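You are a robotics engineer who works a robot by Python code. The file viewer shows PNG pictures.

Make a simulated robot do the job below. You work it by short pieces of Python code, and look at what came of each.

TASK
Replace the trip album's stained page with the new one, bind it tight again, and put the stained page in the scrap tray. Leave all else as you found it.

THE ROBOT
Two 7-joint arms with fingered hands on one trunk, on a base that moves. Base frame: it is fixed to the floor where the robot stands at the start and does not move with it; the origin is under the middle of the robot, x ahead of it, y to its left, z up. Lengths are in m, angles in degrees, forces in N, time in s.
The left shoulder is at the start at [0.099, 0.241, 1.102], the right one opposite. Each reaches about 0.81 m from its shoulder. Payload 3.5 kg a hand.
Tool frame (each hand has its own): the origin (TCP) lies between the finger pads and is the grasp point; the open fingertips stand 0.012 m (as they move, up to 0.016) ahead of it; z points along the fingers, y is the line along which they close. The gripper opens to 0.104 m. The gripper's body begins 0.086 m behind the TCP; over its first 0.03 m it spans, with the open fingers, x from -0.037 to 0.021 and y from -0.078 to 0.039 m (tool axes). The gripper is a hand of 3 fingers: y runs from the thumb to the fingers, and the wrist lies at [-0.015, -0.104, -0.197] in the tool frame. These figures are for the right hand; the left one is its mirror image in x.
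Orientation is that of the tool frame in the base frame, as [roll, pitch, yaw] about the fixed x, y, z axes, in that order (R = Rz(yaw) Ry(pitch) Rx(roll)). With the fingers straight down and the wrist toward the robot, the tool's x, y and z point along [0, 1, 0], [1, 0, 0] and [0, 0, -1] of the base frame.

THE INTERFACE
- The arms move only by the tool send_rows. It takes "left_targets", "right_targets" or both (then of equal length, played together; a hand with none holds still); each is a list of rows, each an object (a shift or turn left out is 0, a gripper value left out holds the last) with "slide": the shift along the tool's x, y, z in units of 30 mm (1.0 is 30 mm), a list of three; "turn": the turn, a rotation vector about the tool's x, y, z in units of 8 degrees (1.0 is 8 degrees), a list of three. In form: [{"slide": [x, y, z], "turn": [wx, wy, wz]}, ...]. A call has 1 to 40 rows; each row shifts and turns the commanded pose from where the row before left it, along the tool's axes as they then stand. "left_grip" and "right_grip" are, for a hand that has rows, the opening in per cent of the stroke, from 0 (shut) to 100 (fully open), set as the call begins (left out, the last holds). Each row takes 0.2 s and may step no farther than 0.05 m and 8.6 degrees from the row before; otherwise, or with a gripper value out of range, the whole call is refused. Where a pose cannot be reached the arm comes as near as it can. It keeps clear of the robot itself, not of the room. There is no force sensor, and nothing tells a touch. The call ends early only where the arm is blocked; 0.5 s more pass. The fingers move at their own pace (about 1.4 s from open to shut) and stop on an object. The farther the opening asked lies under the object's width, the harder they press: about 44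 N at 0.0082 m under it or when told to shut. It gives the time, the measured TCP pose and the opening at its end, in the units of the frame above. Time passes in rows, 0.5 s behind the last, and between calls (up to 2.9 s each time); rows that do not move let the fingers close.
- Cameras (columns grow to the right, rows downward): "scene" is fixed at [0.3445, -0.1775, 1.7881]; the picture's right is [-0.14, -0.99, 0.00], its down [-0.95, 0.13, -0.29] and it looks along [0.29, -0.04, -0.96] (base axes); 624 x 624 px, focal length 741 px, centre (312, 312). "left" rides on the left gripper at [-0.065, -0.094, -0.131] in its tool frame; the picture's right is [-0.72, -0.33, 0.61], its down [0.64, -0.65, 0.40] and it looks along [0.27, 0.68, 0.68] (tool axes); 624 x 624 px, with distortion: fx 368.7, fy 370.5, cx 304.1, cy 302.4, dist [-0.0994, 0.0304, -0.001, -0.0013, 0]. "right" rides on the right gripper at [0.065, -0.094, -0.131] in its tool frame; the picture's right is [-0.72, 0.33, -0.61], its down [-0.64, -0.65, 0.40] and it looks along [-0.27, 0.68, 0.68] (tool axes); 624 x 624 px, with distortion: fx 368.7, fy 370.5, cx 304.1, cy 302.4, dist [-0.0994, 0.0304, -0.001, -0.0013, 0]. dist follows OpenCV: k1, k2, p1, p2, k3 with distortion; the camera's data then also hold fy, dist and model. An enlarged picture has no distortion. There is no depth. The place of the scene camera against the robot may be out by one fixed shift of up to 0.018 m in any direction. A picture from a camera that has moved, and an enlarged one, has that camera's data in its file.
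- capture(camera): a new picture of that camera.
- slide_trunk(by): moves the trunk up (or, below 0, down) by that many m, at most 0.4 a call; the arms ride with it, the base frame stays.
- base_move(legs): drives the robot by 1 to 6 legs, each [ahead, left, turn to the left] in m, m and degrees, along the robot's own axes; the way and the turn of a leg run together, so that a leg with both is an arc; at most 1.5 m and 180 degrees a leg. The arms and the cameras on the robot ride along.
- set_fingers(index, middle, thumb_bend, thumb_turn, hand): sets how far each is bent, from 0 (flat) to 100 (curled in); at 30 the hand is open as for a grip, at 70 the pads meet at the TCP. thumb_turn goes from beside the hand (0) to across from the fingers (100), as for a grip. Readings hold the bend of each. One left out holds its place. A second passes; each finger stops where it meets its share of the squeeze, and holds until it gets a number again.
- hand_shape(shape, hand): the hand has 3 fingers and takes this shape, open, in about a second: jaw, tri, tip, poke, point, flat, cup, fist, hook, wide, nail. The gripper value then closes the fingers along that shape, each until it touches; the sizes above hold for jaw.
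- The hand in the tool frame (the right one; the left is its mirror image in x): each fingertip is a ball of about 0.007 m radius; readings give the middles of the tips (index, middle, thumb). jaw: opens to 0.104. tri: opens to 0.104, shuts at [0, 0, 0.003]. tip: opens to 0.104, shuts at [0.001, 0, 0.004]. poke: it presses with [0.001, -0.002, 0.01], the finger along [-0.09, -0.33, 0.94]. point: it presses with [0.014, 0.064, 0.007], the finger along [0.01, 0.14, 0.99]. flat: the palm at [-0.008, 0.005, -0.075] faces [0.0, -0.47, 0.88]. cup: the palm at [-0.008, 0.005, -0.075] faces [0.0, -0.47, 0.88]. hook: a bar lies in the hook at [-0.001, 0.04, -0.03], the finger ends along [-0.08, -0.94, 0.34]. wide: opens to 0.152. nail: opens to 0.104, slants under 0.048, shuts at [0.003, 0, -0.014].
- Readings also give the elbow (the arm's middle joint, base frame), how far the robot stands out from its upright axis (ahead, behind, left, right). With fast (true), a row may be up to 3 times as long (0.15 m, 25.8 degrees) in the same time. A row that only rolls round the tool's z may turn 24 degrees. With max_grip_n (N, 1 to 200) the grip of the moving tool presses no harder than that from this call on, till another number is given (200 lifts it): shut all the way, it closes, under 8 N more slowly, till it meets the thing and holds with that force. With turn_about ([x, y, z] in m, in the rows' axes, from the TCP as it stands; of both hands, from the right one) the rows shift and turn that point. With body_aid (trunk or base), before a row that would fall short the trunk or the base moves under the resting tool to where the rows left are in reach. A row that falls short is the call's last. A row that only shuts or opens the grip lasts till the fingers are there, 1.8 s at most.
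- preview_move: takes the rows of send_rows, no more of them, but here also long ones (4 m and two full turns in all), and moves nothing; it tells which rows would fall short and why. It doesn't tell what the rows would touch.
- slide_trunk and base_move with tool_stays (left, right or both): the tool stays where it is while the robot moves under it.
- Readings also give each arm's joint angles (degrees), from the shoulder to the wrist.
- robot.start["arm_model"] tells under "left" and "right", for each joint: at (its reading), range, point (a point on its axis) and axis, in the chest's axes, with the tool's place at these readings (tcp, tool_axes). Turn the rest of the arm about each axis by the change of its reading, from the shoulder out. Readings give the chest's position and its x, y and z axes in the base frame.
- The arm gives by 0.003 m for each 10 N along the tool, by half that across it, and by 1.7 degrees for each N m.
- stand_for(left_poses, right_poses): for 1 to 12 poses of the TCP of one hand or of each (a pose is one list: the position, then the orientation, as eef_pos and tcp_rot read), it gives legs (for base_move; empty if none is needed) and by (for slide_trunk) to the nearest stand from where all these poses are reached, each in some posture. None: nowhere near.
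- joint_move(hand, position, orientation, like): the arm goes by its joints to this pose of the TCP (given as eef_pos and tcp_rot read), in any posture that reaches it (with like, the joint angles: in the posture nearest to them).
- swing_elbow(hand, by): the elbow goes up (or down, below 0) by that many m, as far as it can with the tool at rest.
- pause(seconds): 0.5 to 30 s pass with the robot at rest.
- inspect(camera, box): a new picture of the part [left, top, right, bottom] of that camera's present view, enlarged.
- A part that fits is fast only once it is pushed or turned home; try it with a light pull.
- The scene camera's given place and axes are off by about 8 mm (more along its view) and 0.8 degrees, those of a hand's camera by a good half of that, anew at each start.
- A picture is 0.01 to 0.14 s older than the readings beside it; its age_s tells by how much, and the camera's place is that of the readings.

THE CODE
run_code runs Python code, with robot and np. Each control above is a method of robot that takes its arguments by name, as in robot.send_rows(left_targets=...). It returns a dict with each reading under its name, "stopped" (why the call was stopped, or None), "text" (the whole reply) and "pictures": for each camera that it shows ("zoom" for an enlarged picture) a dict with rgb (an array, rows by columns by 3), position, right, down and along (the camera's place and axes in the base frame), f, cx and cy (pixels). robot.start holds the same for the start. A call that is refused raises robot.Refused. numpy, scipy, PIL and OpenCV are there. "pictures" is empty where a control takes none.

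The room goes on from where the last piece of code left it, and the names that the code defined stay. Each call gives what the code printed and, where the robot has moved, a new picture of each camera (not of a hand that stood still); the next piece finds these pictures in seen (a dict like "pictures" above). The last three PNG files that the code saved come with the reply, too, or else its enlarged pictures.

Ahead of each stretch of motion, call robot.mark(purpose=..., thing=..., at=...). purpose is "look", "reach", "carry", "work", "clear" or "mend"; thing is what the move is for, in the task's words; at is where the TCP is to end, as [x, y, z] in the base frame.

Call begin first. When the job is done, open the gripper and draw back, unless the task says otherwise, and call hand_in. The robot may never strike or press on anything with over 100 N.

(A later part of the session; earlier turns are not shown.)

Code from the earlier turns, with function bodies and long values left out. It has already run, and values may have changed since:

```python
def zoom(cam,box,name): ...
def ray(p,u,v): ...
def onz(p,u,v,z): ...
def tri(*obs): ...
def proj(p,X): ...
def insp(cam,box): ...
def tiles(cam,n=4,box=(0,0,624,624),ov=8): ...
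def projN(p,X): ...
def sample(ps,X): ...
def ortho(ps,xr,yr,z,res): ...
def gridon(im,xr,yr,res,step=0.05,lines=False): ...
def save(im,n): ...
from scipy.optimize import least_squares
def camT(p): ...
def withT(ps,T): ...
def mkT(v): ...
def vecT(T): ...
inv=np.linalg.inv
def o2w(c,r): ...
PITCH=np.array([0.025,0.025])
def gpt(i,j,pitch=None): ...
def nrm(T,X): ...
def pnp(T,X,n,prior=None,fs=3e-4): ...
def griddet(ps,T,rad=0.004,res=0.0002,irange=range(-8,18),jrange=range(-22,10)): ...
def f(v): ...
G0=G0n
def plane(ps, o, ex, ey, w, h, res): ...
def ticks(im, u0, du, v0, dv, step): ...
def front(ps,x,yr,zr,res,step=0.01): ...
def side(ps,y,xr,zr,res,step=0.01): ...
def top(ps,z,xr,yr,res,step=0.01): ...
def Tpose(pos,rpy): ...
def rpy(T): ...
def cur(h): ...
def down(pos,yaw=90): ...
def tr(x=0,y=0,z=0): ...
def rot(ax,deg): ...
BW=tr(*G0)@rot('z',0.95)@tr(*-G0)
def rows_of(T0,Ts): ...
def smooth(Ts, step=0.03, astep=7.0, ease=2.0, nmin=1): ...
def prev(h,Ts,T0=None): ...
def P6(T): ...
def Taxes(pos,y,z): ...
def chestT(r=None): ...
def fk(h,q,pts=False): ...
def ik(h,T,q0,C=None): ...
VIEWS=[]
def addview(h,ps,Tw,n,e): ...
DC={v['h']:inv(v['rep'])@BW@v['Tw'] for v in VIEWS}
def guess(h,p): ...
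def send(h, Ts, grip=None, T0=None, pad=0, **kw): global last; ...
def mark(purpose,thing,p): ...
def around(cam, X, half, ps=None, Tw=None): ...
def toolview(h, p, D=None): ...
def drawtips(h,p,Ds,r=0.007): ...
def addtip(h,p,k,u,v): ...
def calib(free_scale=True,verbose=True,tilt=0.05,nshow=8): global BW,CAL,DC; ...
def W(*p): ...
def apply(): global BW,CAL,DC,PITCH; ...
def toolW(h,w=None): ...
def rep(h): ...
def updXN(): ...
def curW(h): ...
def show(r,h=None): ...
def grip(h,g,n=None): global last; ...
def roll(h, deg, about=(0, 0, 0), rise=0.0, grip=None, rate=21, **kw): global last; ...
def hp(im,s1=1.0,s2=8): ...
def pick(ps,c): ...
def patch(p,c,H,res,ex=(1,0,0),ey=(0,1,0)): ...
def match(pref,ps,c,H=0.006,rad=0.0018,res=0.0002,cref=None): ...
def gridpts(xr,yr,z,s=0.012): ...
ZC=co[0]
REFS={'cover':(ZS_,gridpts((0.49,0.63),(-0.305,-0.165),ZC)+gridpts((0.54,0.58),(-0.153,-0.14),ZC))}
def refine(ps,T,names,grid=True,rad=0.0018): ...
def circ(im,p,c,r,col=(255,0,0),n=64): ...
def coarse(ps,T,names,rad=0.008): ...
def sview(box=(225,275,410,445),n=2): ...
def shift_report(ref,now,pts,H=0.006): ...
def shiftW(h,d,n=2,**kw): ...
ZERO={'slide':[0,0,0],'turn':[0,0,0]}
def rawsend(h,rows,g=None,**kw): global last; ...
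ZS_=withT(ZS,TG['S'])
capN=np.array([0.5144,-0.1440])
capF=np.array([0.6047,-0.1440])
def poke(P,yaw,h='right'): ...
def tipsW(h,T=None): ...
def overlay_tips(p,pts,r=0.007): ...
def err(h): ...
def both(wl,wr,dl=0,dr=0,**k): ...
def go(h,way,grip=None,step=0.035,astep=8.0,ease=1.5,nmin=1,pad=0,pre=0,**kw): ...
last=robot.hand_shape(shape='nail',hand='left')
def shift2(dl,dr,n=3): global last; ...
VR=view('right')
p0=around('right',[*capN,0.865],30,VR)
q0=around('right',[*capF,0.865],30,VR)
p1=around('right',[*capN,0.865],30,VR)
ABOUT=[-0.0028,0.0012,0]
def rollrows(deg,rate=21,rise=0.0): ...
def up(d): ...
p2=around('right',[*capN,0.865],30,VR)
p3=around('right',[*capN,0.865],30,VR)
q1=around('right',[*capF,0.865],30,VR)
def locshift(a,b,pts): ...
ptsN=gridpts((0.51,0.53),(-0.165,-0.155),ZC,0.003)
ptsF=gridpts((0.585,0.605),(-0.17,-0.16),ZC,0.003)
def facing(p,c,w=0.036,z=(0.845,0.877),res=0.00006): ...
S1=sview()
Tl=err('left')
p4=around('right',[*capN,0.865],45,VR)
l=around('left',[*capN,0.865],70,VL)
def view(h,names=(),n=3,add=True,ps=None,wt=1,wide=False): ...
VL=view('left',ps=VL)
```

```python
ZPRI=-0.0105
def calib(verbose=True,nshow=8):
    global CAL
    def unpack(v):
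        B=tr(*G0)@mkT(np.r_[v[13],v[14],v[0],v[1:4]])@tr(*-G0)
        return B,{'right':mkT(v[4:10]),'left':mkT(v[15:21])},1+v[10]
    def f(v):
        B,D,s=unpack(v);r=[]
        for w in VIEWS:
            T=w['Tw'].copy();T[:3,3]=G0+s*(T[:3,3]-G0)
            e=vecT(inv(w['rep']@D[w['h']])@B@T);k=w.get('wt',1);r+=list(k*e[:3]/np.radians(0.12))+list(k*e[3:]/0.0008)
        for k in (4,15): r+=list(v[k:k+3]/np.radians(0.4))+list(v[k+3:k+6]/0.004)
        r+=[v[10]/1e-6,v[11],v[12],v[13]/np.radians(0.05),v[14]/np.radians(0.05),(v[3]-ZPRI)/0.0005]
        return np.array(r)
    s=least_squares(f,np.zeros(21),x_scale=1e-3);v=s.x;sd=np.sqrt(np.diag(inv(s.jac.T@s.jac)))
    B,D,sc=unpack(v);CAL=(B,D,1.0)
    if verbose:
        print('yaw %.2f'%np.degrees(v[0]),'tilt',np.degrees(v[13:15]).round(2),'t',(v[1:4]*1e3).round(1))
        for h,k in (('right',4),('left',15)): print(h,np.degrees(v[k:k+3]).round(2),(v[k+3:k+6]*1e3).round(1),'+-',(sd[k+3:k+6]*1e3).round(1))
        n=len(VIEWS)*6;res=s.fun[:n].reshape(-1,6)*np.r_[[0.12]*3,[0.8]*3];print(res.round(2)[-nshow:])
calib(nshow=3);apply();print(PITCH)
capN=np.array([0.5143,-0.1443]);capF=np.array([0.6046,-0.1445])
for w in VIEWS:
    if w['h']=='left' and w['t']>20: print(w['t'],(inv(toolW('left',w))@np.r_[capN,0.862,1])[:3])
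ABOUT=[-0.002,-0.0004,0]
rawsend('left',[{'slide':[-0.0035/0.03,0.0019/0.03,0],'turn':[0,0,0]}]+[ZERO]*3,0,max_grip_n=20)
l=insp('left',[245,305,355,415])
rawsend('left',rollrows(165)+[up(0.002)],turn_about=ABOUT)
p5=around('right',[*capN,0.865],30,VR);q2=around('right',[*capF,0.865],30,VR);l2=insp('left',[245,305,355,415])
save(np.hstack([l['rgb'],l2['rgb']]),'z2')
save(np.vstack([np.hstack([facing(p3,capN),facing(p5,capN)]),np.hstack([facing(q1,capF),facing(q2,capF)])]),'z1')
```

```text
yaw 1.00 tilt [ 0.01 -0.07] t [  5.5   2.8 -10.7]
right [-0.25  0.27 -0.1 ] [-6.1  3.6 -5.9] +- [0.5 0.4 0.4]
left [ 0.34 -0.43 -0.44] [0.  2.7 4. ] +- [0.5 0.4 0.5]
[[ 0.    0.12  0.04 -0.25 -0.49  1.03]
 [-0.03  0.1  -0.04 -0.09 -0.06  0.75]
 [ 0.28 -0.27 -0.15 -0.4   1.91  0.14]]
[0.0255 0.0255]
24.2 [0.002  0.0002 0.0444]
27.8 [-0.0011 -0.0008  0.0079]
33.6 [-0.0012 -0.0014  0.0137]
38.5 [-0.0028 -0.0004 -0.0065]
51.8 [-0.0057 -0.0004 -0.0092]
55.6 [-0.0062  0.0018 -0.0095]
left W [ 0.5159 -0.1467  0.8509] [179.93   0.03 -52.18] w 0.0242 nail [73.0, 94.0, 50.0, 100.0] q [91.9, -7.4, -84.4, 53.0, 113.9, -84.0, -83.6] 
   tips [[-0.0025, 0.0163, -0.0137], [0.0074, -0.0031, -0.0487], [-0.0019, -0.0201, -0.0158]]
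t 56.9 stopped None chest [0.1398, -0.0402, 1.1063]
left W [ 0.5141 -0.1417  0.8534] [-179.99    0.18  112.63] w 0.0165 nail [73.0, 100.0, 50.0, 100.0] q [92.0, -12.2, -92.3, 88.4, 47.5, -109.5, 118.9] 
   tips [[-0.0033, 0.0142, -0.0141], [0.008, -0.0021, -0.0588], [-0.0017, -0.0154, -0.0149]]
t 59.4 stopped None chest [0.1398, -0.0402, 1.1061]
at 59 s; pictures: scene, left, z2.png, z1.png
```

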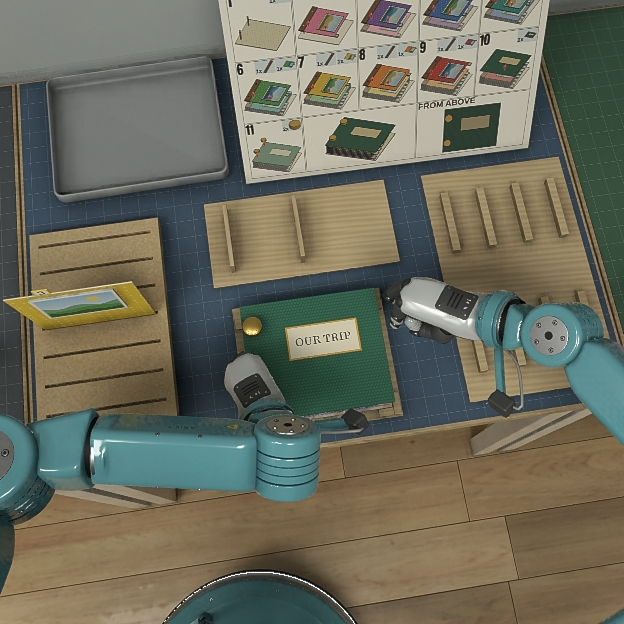

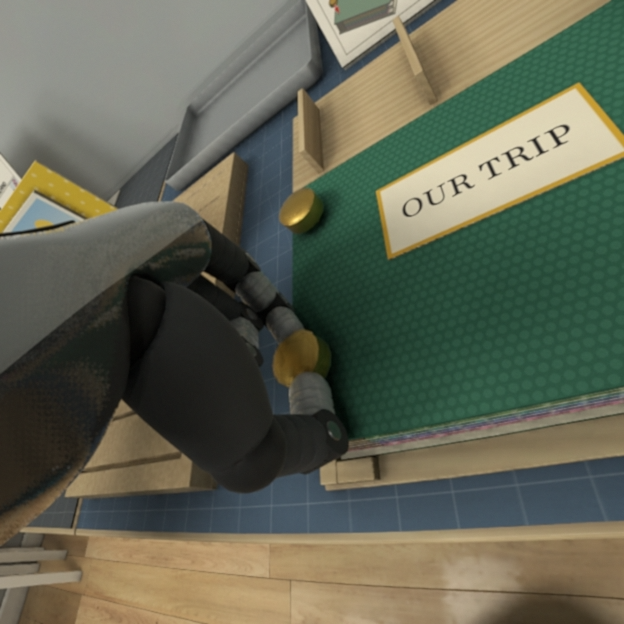

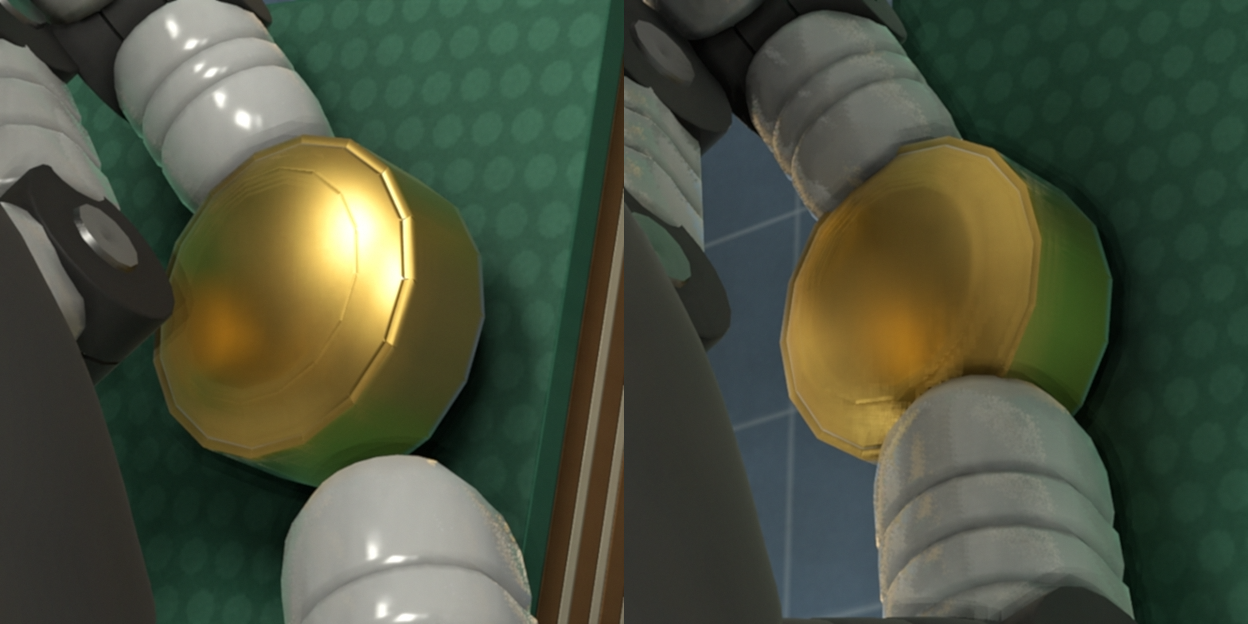

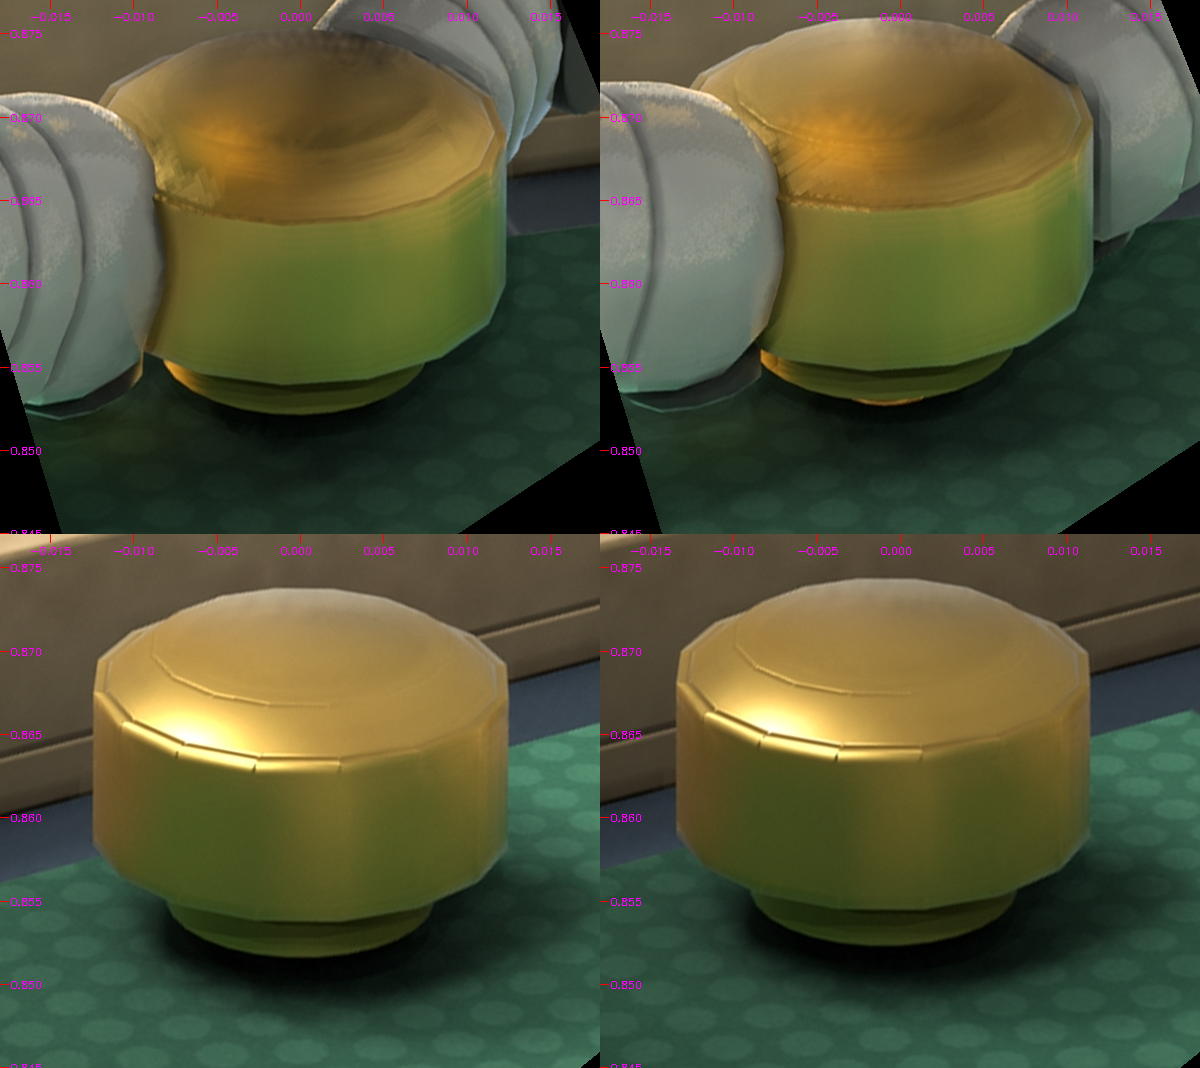

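```python
rawsend('left',[up(0.0015)]*2)
p6=around('right',[*capN,0.865],30,VR);q3=around('right',[*capF,0.865],30,VR)
save(np.vstack([np.hstack([facing(p5,capN),facing(p6,capN)]),np.hstack([facing(q2,capF),facing(q3,capF)])]),'z1')
```

```text
left W [ 0.5147 -0.1405  0.8559] [-179.96   -0.04  112.48] w 0.0164 nail [73.0, 100.0, 50.0, 100.0] q [92.2, -12.2, -92.0, 88.5, 47.7, -109.7, 118.6] 
   tips [[-0.0033, 0.0142, -0.0141], [0.008, -0.0021, -0.0588], [-0.0025, -0.0163, -0.0149]]
t 60.1 stopped None chest [0.1401, -0.0405, 1.1061]
at 60 s; pictures: scene, z1.png
```

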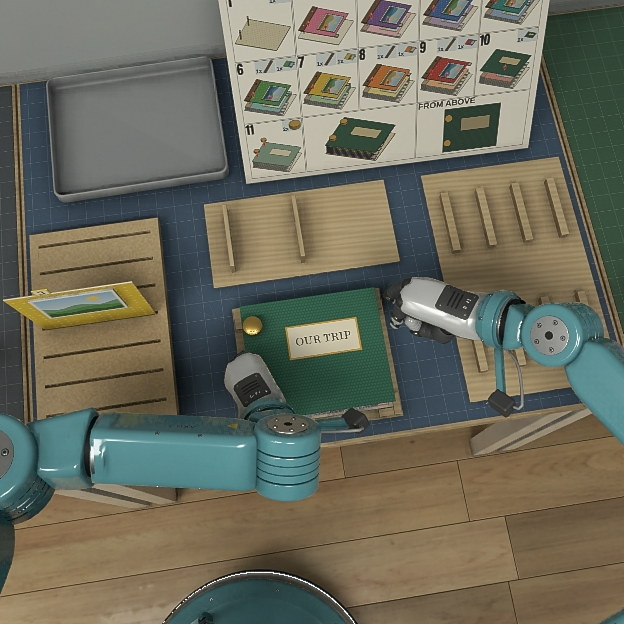

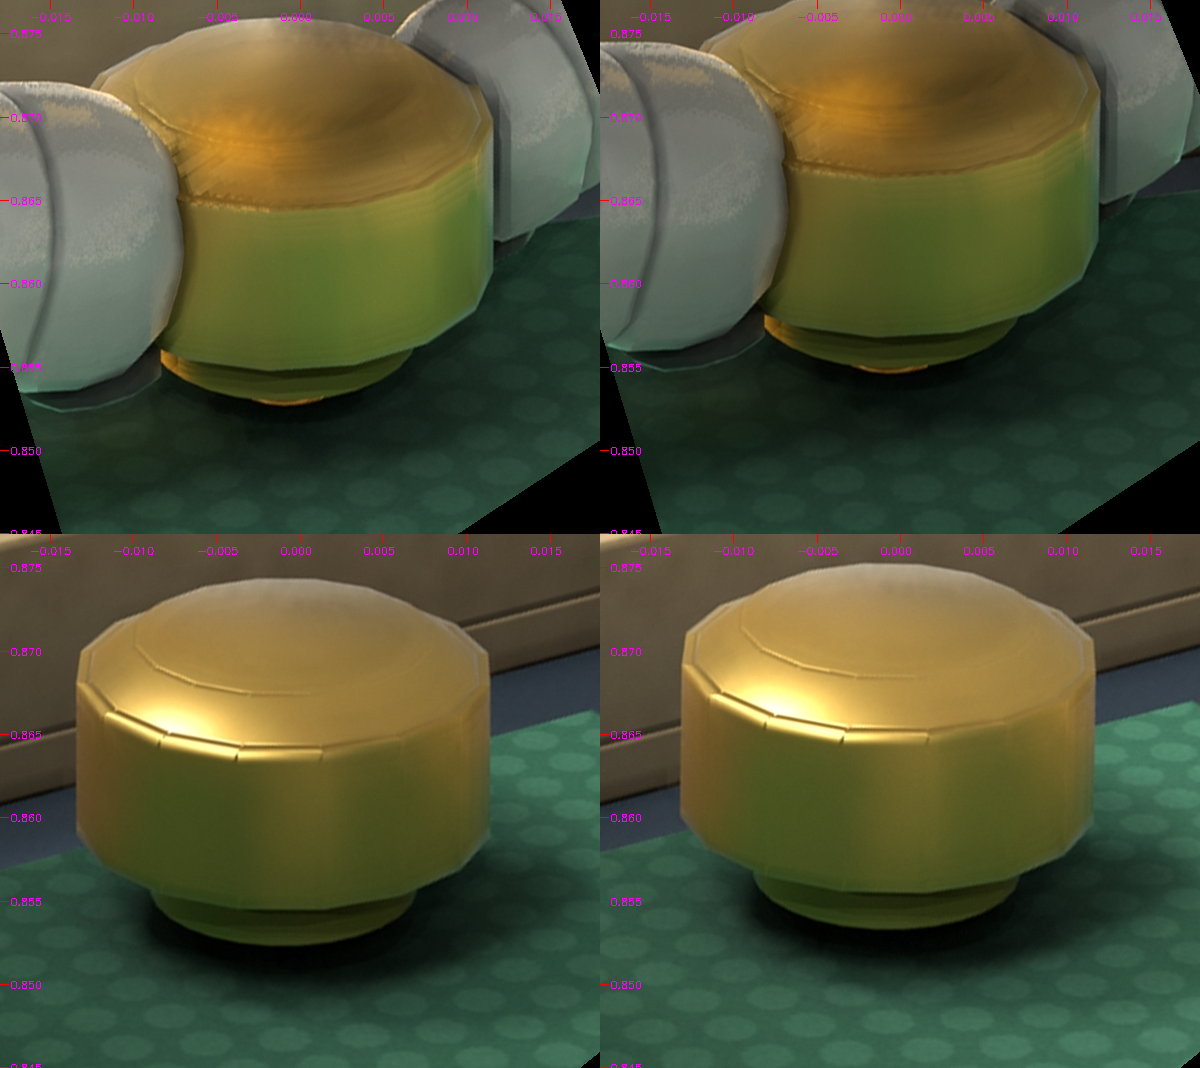

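```python
def stroke(h,back,fwd,about,drop=0.0,lift=0.0,g=41,n=20,corr=(0,0)):
    if drop: rawsend(h,[up(-drop/2)]*2)
    rows=[ZERO]+rollrows(-back)
    if np.any(corr): rows.append({'slide':[corr[0]/0.03,corr[1]/0.03,0],'turn':[0,0,0]})
    rawsend(h,rows,g,turn_about=about)
    grip(h,0,n)
    rawsend(h,rollrows(fwd)+([up(lift/2)]*2 if lift else []),turn_about=about)
stroke('left',170,170,ABOUT,drop=0.0035,lift=0.004)
p7=around('right',[*capN,0.865],30,VR);q4=around('right',[*capF,0.865],30,VR)
save(np.vstack([np.hstack([facing(p6,capN),facing(p7,capN)]),np.hstack([facing(q3,capF),facing(q4,capF)])]),'z1')
```

```text
left W [ 0.5131 -0.1416  0.8531] [179.96   0.18 112.49] w 0.0165 nail [73.0, 100.0, 50.0, 100.0] q [91.9, -12.2, -92.3, 88.4, 47.4, -109.5, 118.7] 
   tips [[-0.0033, 0.0142, -0.0141], [0.008, -0.0021, -0.0588], [-0.0021, -0.0171, -0.0154]]
t 60.9 stopped None chest [0.1397, -0.0403, 1.1062]
left W [ 0.5142 -0.1461  0.8551] [179.56  -0.07 -57.38] w 0.0433 nail [63.0, 93.0, 41.0, 100.0] q [92.1, -9.7, -83.7, 49.2, 114.1, -88.1, -89.0] 
   tips [[-0.0011, 0.0277, -0.0142], [0.0086, -0.0042, -0.0472], [-0.0017, -0.0299, -0.0146]]
t 64.5 stopped None chest [0.1397, -0.0404, 1.1064]
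left W [ 0.5145 -0.1459  0.8545] [179.64   0.02 -57.35] w 0.0162 nail [73.0, 98.0, 50.0, 100.0] q [92.1, -9.8, -83.8, 48.9, 114.0, -88.2, -89.1] 
   tips [[-0.003, 0.0155, -0.0139], [0.0089, -0.0042, -0.0544], [-0.0017, -0.0173, -0.0148]]
t 66.6 stopped None chest [0.1396, -0.0403, 1.1064]
left W [ 0.5143 -0.1403  0.8559] [-179.94    0.3   112.84] w 0.0155 nail [73.0, 100.0, 50.0, 100.0] q [92.8, -12.2, -92.5, 88.6, 48.4, -109.4, 119.5] 
   tips [[-0.0037, 0.015, -0.0138], [0.0093, -0.0028, -0.0588], [-0.0032, -0.0174, -0.0154]]
t 69.4 stopped None chest [0.1403, -0.0405, 1.106]
at 69 s; pictures: scene, z1.png
```

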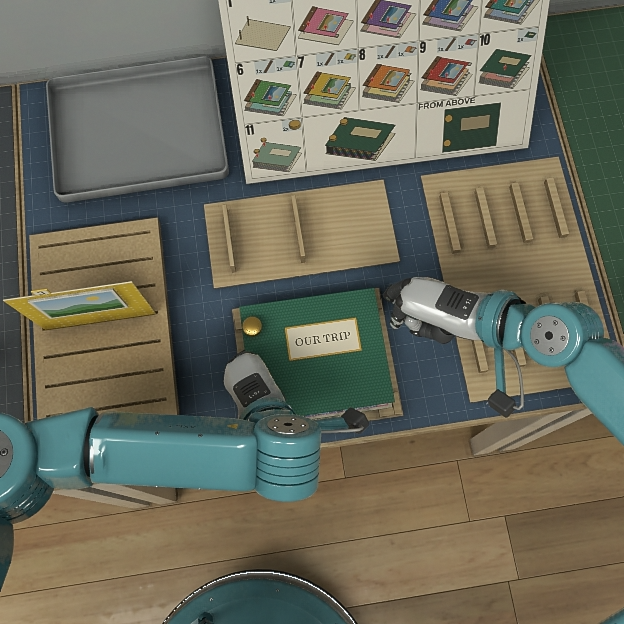

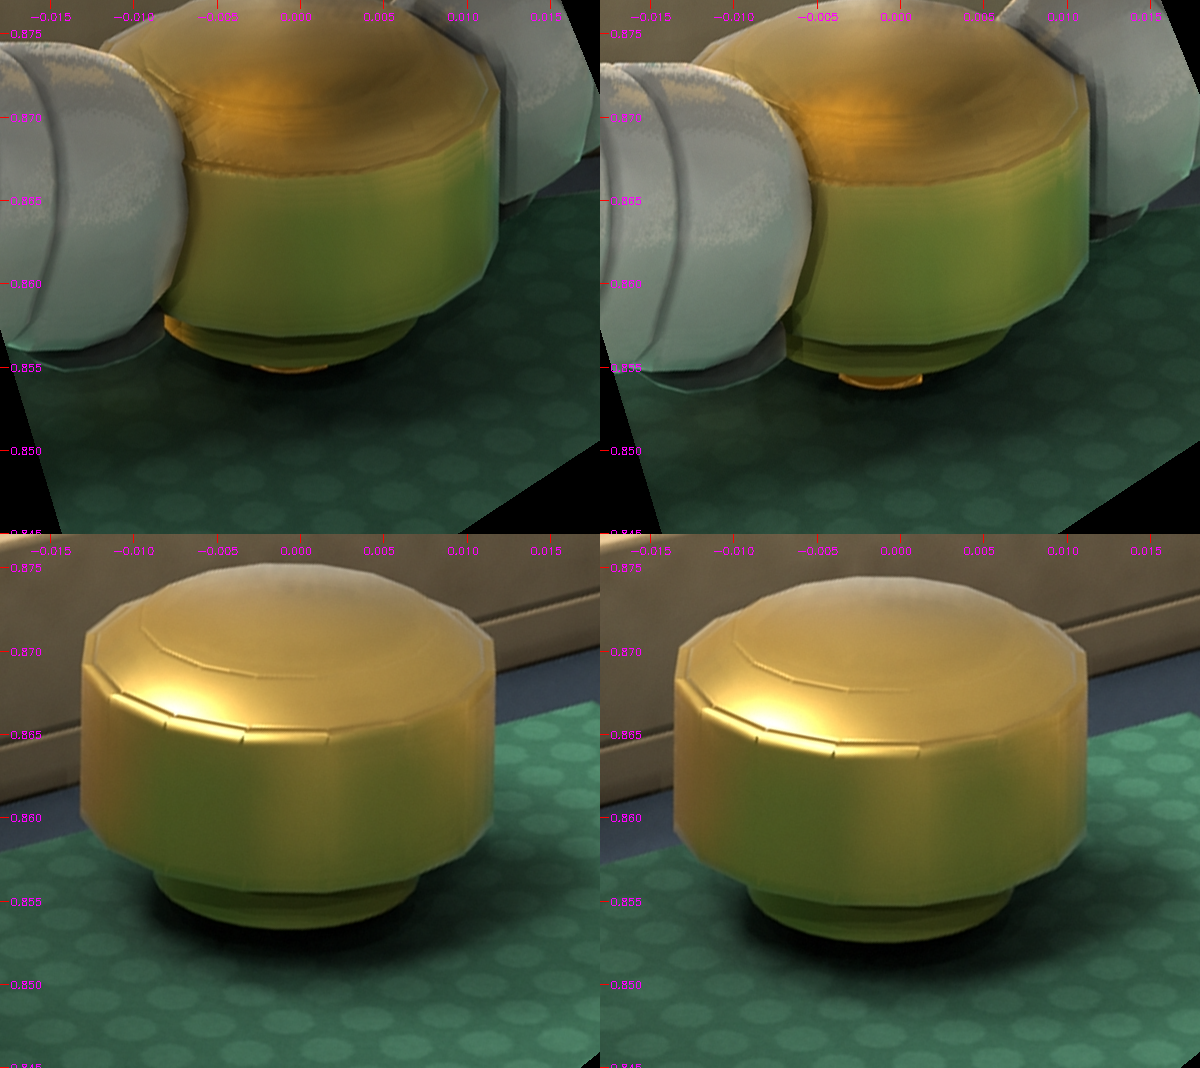

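```python
stroke('left',170,170,ABOUT,drop=0.003,lift=0.004)
p8=around('right',[*capN,0.865],30,VR);q5=around('right',[*capF,0.865],30,VR)
save(np.vstack([np.hstack([facing(p7,capN),facing(p8,capN)]),np.hstack([facing(q4,capF),facing(q5,capF)])]),'z1')
```

```text
left W [ 0.5132 -0.1407  0.8544] [179.94   0.35 112.83] w 0.0154 nail [73.0, 100.0, 50.0, 100.0] q [92.6, -12.2, -92.7, 88.6, 48.2, -109.2, 119.4] 
   tips [[-0.0037, 0.015, -0.0138], [0.0093, -0.0028, -0.0588], [-0.0032, -0.0174, -0.0154]]
t 70.0 stopped None chest [0.1397, -0.0403, 1.1062]
left W [ 0.516  -0.1463  0.8542] [179.45  -0.19 -57.08] w 0.0436 nail [62.0, 93.0, 41.0, 100.0] q [92.8, -9.6, -85.0, 49.0, 115.7, -87.4, -89.3] 
   tips [[-0.0005, 0.0286, -0.0143], [0.0094, -0.0047, -0.0477], [-0.0012, -0.0301, -0.0151]]
t 73.7 stopped None chest [0.1398, -0.0402, 1.1063]
left W [ 0.5155 -0.1452  0.8553] [179.61  -0.19 -57.34] w 0.0181 nail [73.0, 98.0, 50.0, 100.0] q [92.9, -9.7, -85.1, 48.9, 115.5, -87.5, -89.5] 
   tips [[-0.0025, 0.0161, -0.0137], [0.0085, -0.0039, -0.0534], [-0.0033, -0.0185, -0.0143]]
t 75.7 stopped None chest [0.1399, -0.0405, 1.1063]
left W [ 0.515  -0.1401  0.8576] [179.85   0.24 112.54] w 0.0159 nail [73.0, 100.0, 50.0, 100.0] q [92.3, -12.0, -92.0, 88.5, 47.7, -109.6, 118.7] 
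   tips [[-0.0047, 0.0149, -0.0127], [0.008, -0.0015, -0.0584], [-0.0039, -0.0168, -0.0155]]
t 78.7 stopped None chest [0.1387, -0.0397, 1.1076]
at 79 s; pictures: scene, z1.png
```

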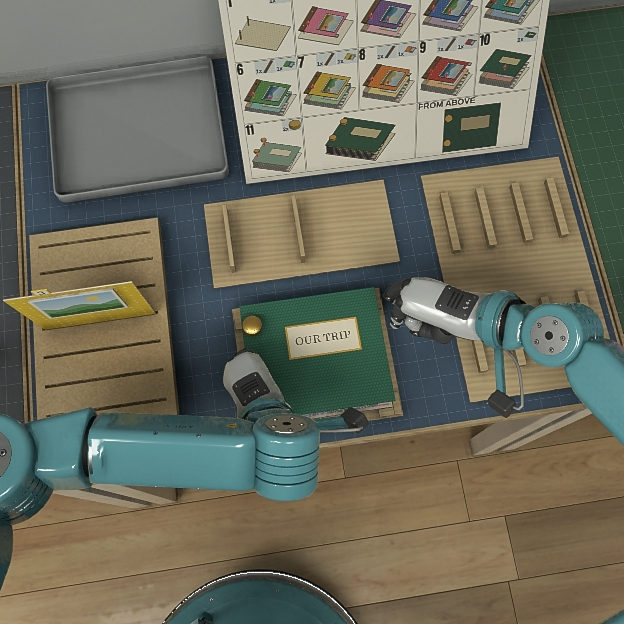

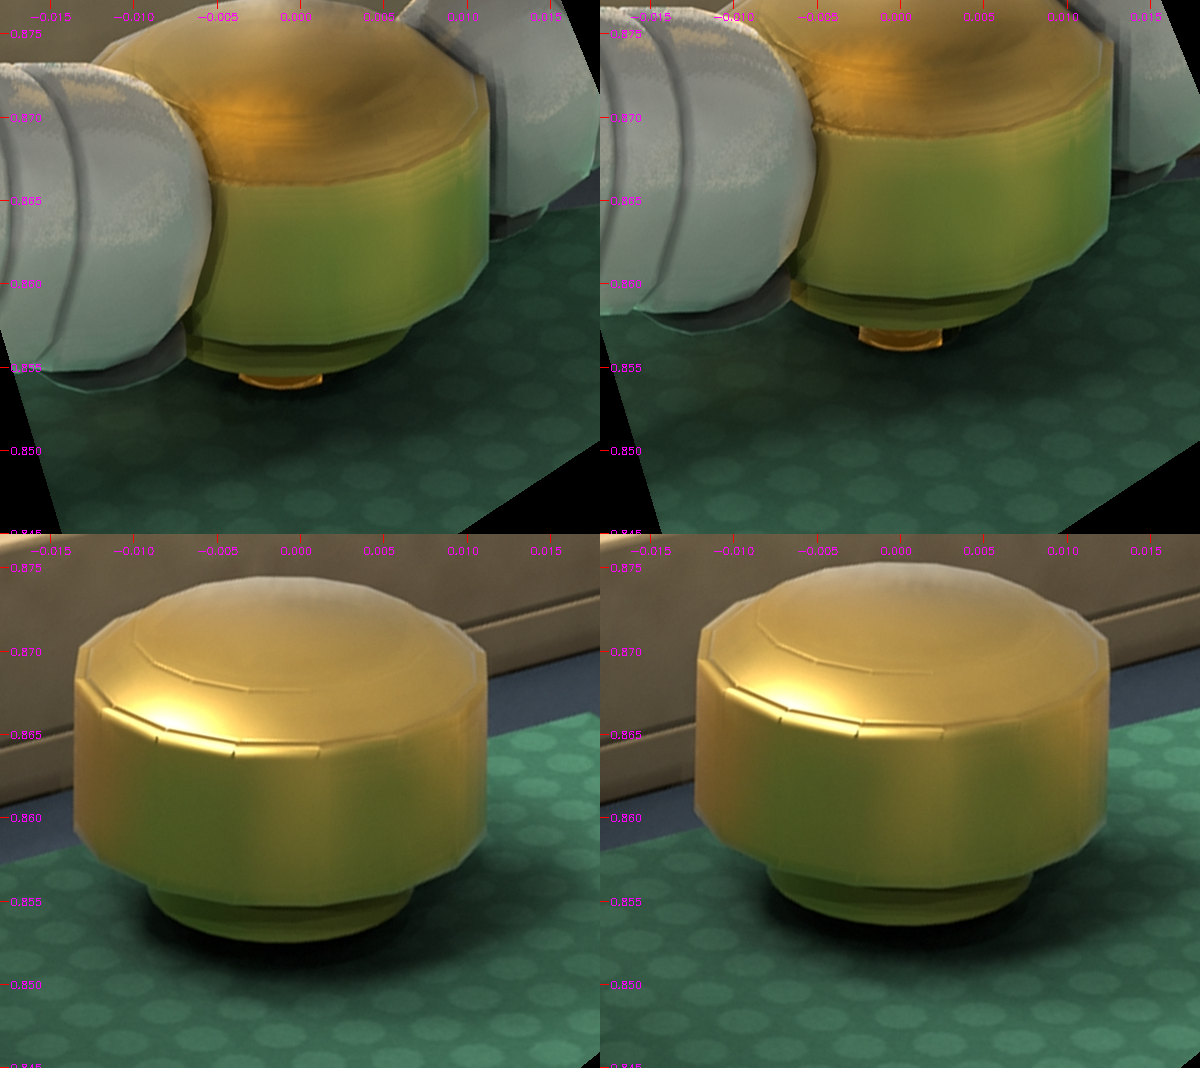

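```python
stroke('left',170,170,ABOUT,drop=0.004,lift=0.0035)
p9=around('right',[*capN,0.865],30,VR);q6=around('right',[*capF,0.865],30,VR)
save(np.vstack([np.hstack([facing(p8,capN),facing(p9,capN)]),np.hstack([facing(q5,capF),facing(q6,capF)])]),'z1')
```

```text
left W [ 0.5143 -0.1417  0.855 ] [180.     0.31 112.54] w 0.0159 nail [73.0, 100.0, 50.0, 100.0] q [91.9, -12.1, -92.3, 88.5, 47.3, -109.4, 118.8] 
   tips [[-0.0032, 0.0149, -0.0143], [0.008, -0.0015, -0.0584], [-0.0039, -0.0168, -0.0155]]
t 79.4 stopped None chest [0.1385, -0.0397, 1.1076]
left W [ 0.5132 -0.1458  0.8547] [179.61  -0.03 -57.48] w 0.0422 nail [63.0, 93.0, 41.0, 100.0] q [92.4, -9.8, -84.1, 49.0, 114.6, -88.1, -89.2] 
   tips [[-0.0011, 0.0277, -0.0143], [0.0077, -0.004, -0.0477], [-0.0008, -0.0297, -0.0152]]
t 83.0 stopped None chest [0.1404, -0.0395, 1.1054]
left W [ 0.5152 -0.1449  0.8551] [179.79   0.05 -57.36] w 0.0183 nail [72.0, 97.0, 50.0, 100.0] q [92.5, -9.7, -84.2, 49.1, 114.5, -88.0, -89.1] 
   tips [[-0.0041, 0.0172, -0.0127], [0.0078, -0.0034, -0.0541], [-0.0021, -0.018, -0.0149]]
t 85.0 stopped None chest [0.1403, -0.0396, 1.1054]
left W [ 0.5147 -0.1409  0.8558] [179.75   0.23 112.58] w 0.0167 nail [73.0, 100.0, 50.0, 100.0] q [93.0, -12.3, -92.8, 88.4, 48.5, -109.2, 119.4] 
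   tips [[-0.0041, 0.0172, -0.0127], [0.008, -0.0026, -0.0596], [-0.0022, -0.0176, -0.0151]]
t 88.0 stopped None chest [0.1403, -0.0396, 1.1056]
at 88 s; pictures: scene, z1.png
```

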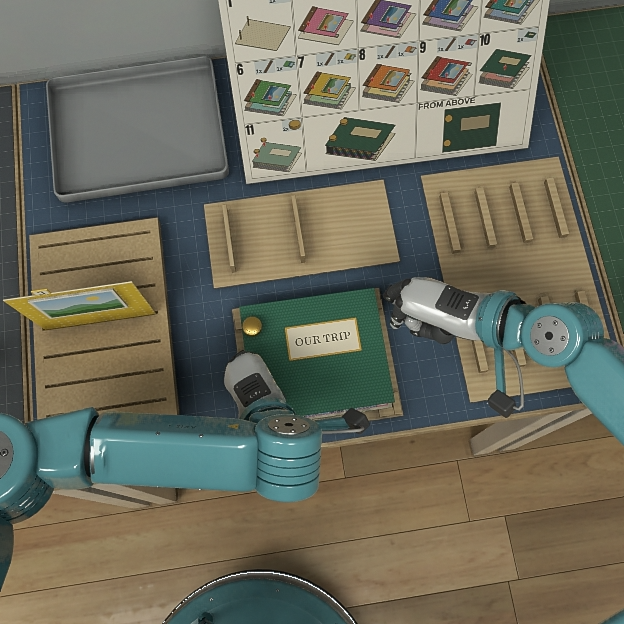

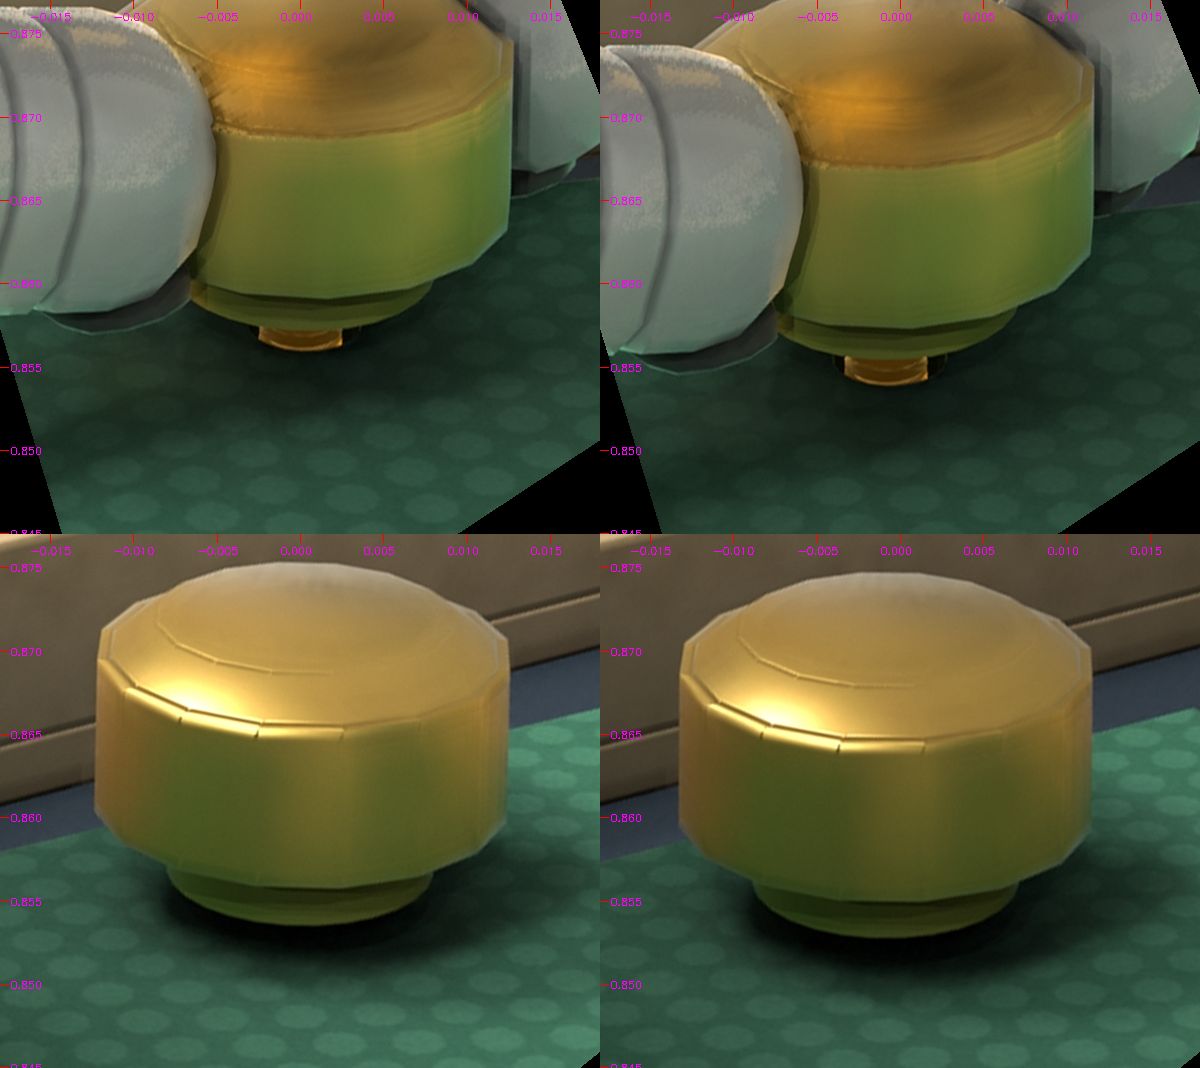

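```python
stroke('left',170,170,ABOUT,drop=0.003,lift=0.0035)
p10=around('right',[*capN,0.865],30,VR);q7=around('right',[*capF,0.865],30,VR)
save(np.vstack([np.hstack([facing(p9,capN),facing(p10,capN)]),np.hstack([facing(q6,capF),facing(q7,capF)])]),'z1')
```

```text
left W [ 0.5148 -0.1418  0.8556] [179.77   0.31 112.51] w 0.0146 nail [73.0, 100.0, 50.0, 100.0] q [92.9, -12.2, -92.9, 88.5, 48.3, -109.0, 119.3] 
   tips [[-0.0024, 0.015, -0.0134], [0.008, -0.0026, -0.0596], [-0.0022, -0.0176, -0.0151]]
t 88.9 stopped None chest [0.1401, -0.0398, 1.1057]
left W [ 0.5141 -0.1461  0.8552] [179.44  -0.01 -57.6 ] w 0.0427 nail [62.0, 93.0, 41.0, 100.0] q [93.0, -9.9, -85.2, 48.8, 115.9, -87.8, -89.6] 
   tips [[-0.0007, 0.0284, -0.0132], [0.0092, -0.0047, -0.0476], [-0.0011, -0.0301, -0.0148]]
t 92.7 stopped None chest [0.14, -0.0398, 1.1043]
left W [ 0.5143 -0.1463  0.8565] [179.86   0.1  -57.42] w 0.0162 nail [73.0, 99.0, 50.0, 100.0] q [93.2, -9.9, -85.3, 48.8, 115.7, -87.7, -89.2] 
   tips [[-0.0069, 0.0152, -0.0127], [0.0092, -0.0042, -0.0565], [-0.0016, -0.0173, -0.0155]]
t 94.8 stopped None chest [0.1401, -0.0399, 1.1043]
left W [ 0.5137 -0.1399  0.8578] [-179.96    0.1   112.66] w 0.0153 nail [73.0, 100.0, 50.0, 100.0] q [94.3, -12.1, -93.8, 88.7, 50.5, -108.1, 120.3] 
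   tips [[-0.007, 0.0139, -0.0133], [0.0091, -0.0031, -0.0578], [-0.005, -0.0171, -0.015]]
t 97.5 stopped None chest [0.1388, -0.0404, 1.1061]
at 98 s; pictures: scene, z1.png
```

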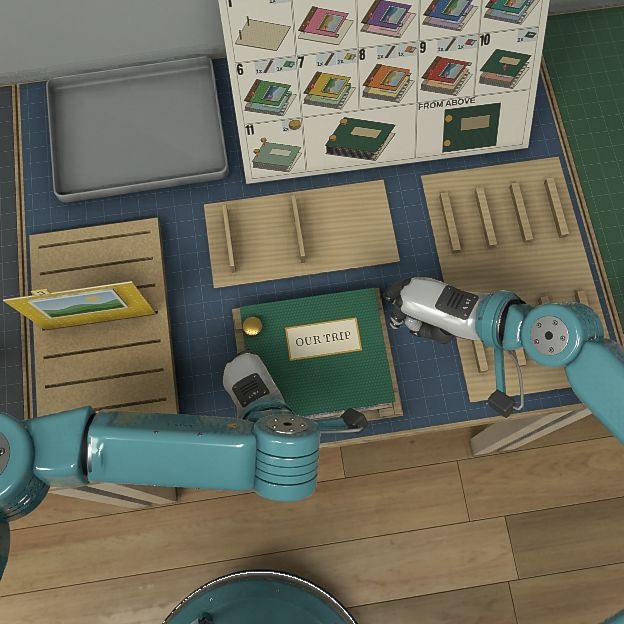

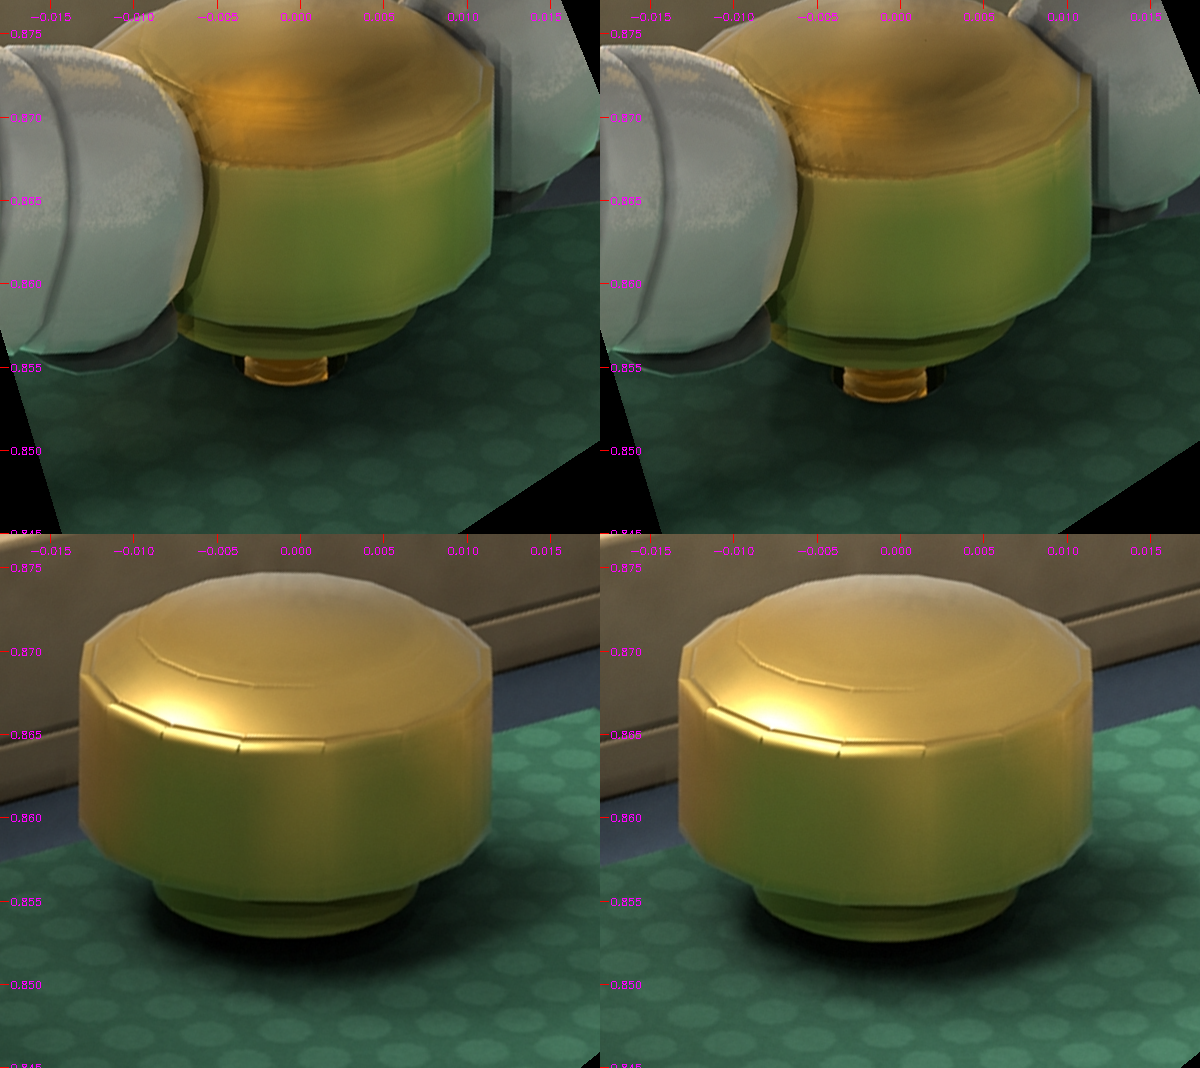

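```python
rawsend('left',[up(0.0015)]*2)
p11=around('right',[*capN,0.865],30,VR);q8=around('right',[*capF,0.865],30,VR)
save(np.vstack([np.hstack([facing(p10,capN),facing(p11,capN)]),np.hstack([facing(q7,capF),facing(q8,capF)])]),'z1')
```

```text
left W [ 0.5137 -0.1416  0.8612] [-179.82    0.05  112.43] w 0.0151 nail [73.0, 100.0, 50.0, 100.0] q [94.5, -12.2, -93.4, 88.6, 50.7, -108.4, 119.9] 
   tips [[-0.007, 0.0139, -0.0133], [0.0091, -0.0031, -0.0578], [-0.005, -0.0171, -0.015]]
t 98.5 stopped None chest [0.1388, -0.0406, 1.1062]
at 99 s; pictures: scene, left, z1.png
```

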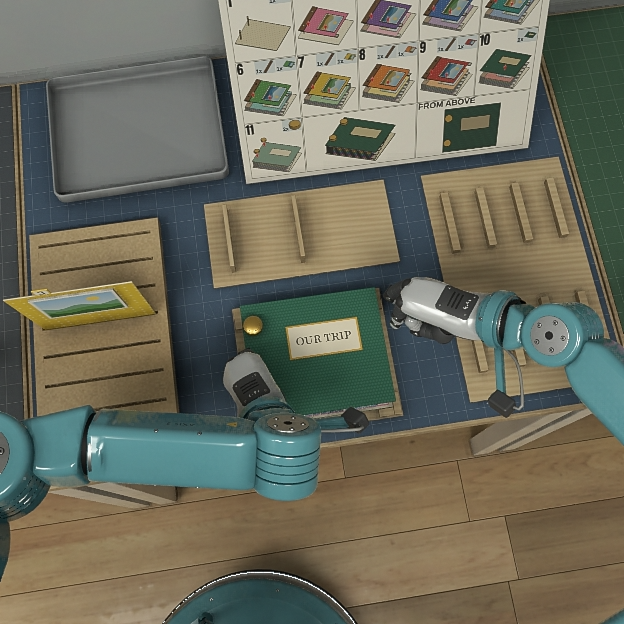

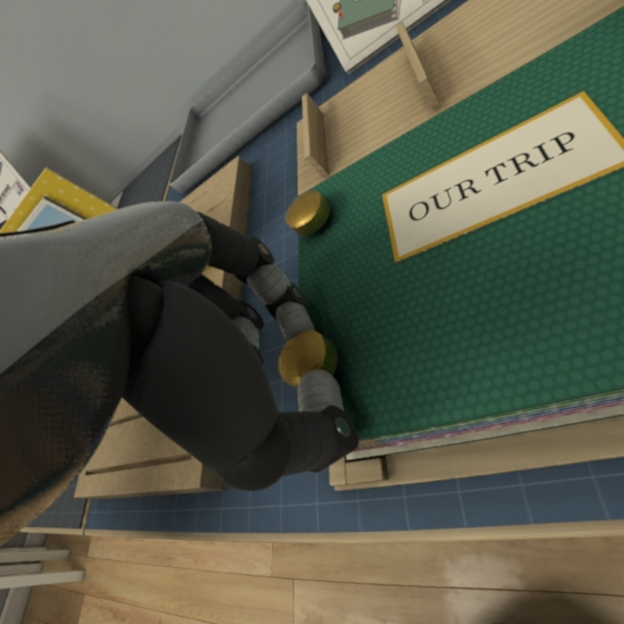

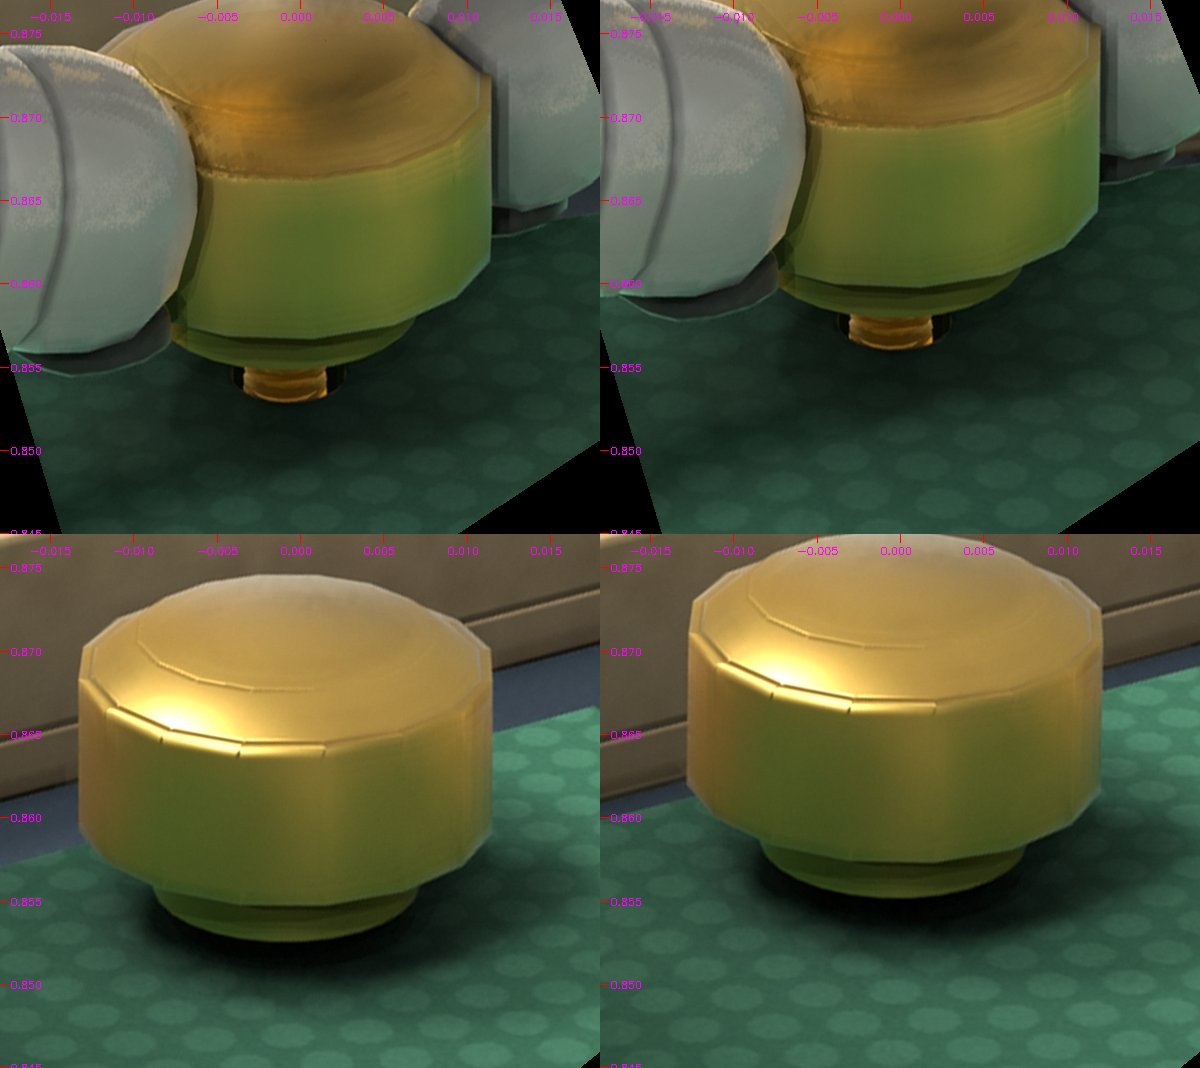

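```python
rawsend('left',[up(-0.0014)]*2)
rawsend('left',[ZERO]+rollrows(-170,rise=-0.0025),41,turn_about=ABOUT)
VL=view('left')
S1=sview();c0,s=shift_report(ZS_,S1,REFS['cover'][1])
Tl=err('left');print('cap in tool',(inv(Tl)@np.r_[capN,0.865,1])[:3])
l=insp('left',[235,295,365,425]);save(l['rgb'],'z1')
```

```text
left W [ 0.514  -0.1404  0.859 ] [-179.93   -0.07  112.5 ] w 0.015 nail [73.0, 100.0, 50.0, 100.0] q [94.4, -12.2, -93.6, 88.5, 50.5, -108.2, 119.9] 
   tips [[-0.007, 0.0139, -0.0133], [0.0091, -0.0031, -0.0578], [-0.0054, -0.0185, -0.0143]]
t 99.2 stopped None chest [0.1383, -0.0403, 1.1063]
left W [ 0.5146 -0.1469  0.8563] [179.74  -0.06 -57.16] w 0.0422 nail [63.0, 93.0, 40.0, 100.0] q [93.9, -9.4, -86.6, 49.8, 117.3, -86.7, -89.1] 
   tips [[-0.0006, 0.0284, -0.0139], [0.0094, -0.0043, -0.0465], [-0.0008, -0.0298, -0.0146]]
t 103.1 stopped None chest [0.1395, -0.0402, 1.1051]
left pts 0 17 med 1.12 max 2.54 mrad vs guess: deg [ 0.05  1.23 -0.72] mm [ 1.  -4.2  1. ]
tool by camera [ 0.515  -0.1479  0.8551] [-179.7     1.26  -57.21]
115 centre [ 0.5553 -0.2458] shift mm [ 0.76 -0.17] yaw -0.092
cap in tool [-0.0036 -0.0014 -0.0099]
at 103 s; pictures: scene, left, z1.png
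```

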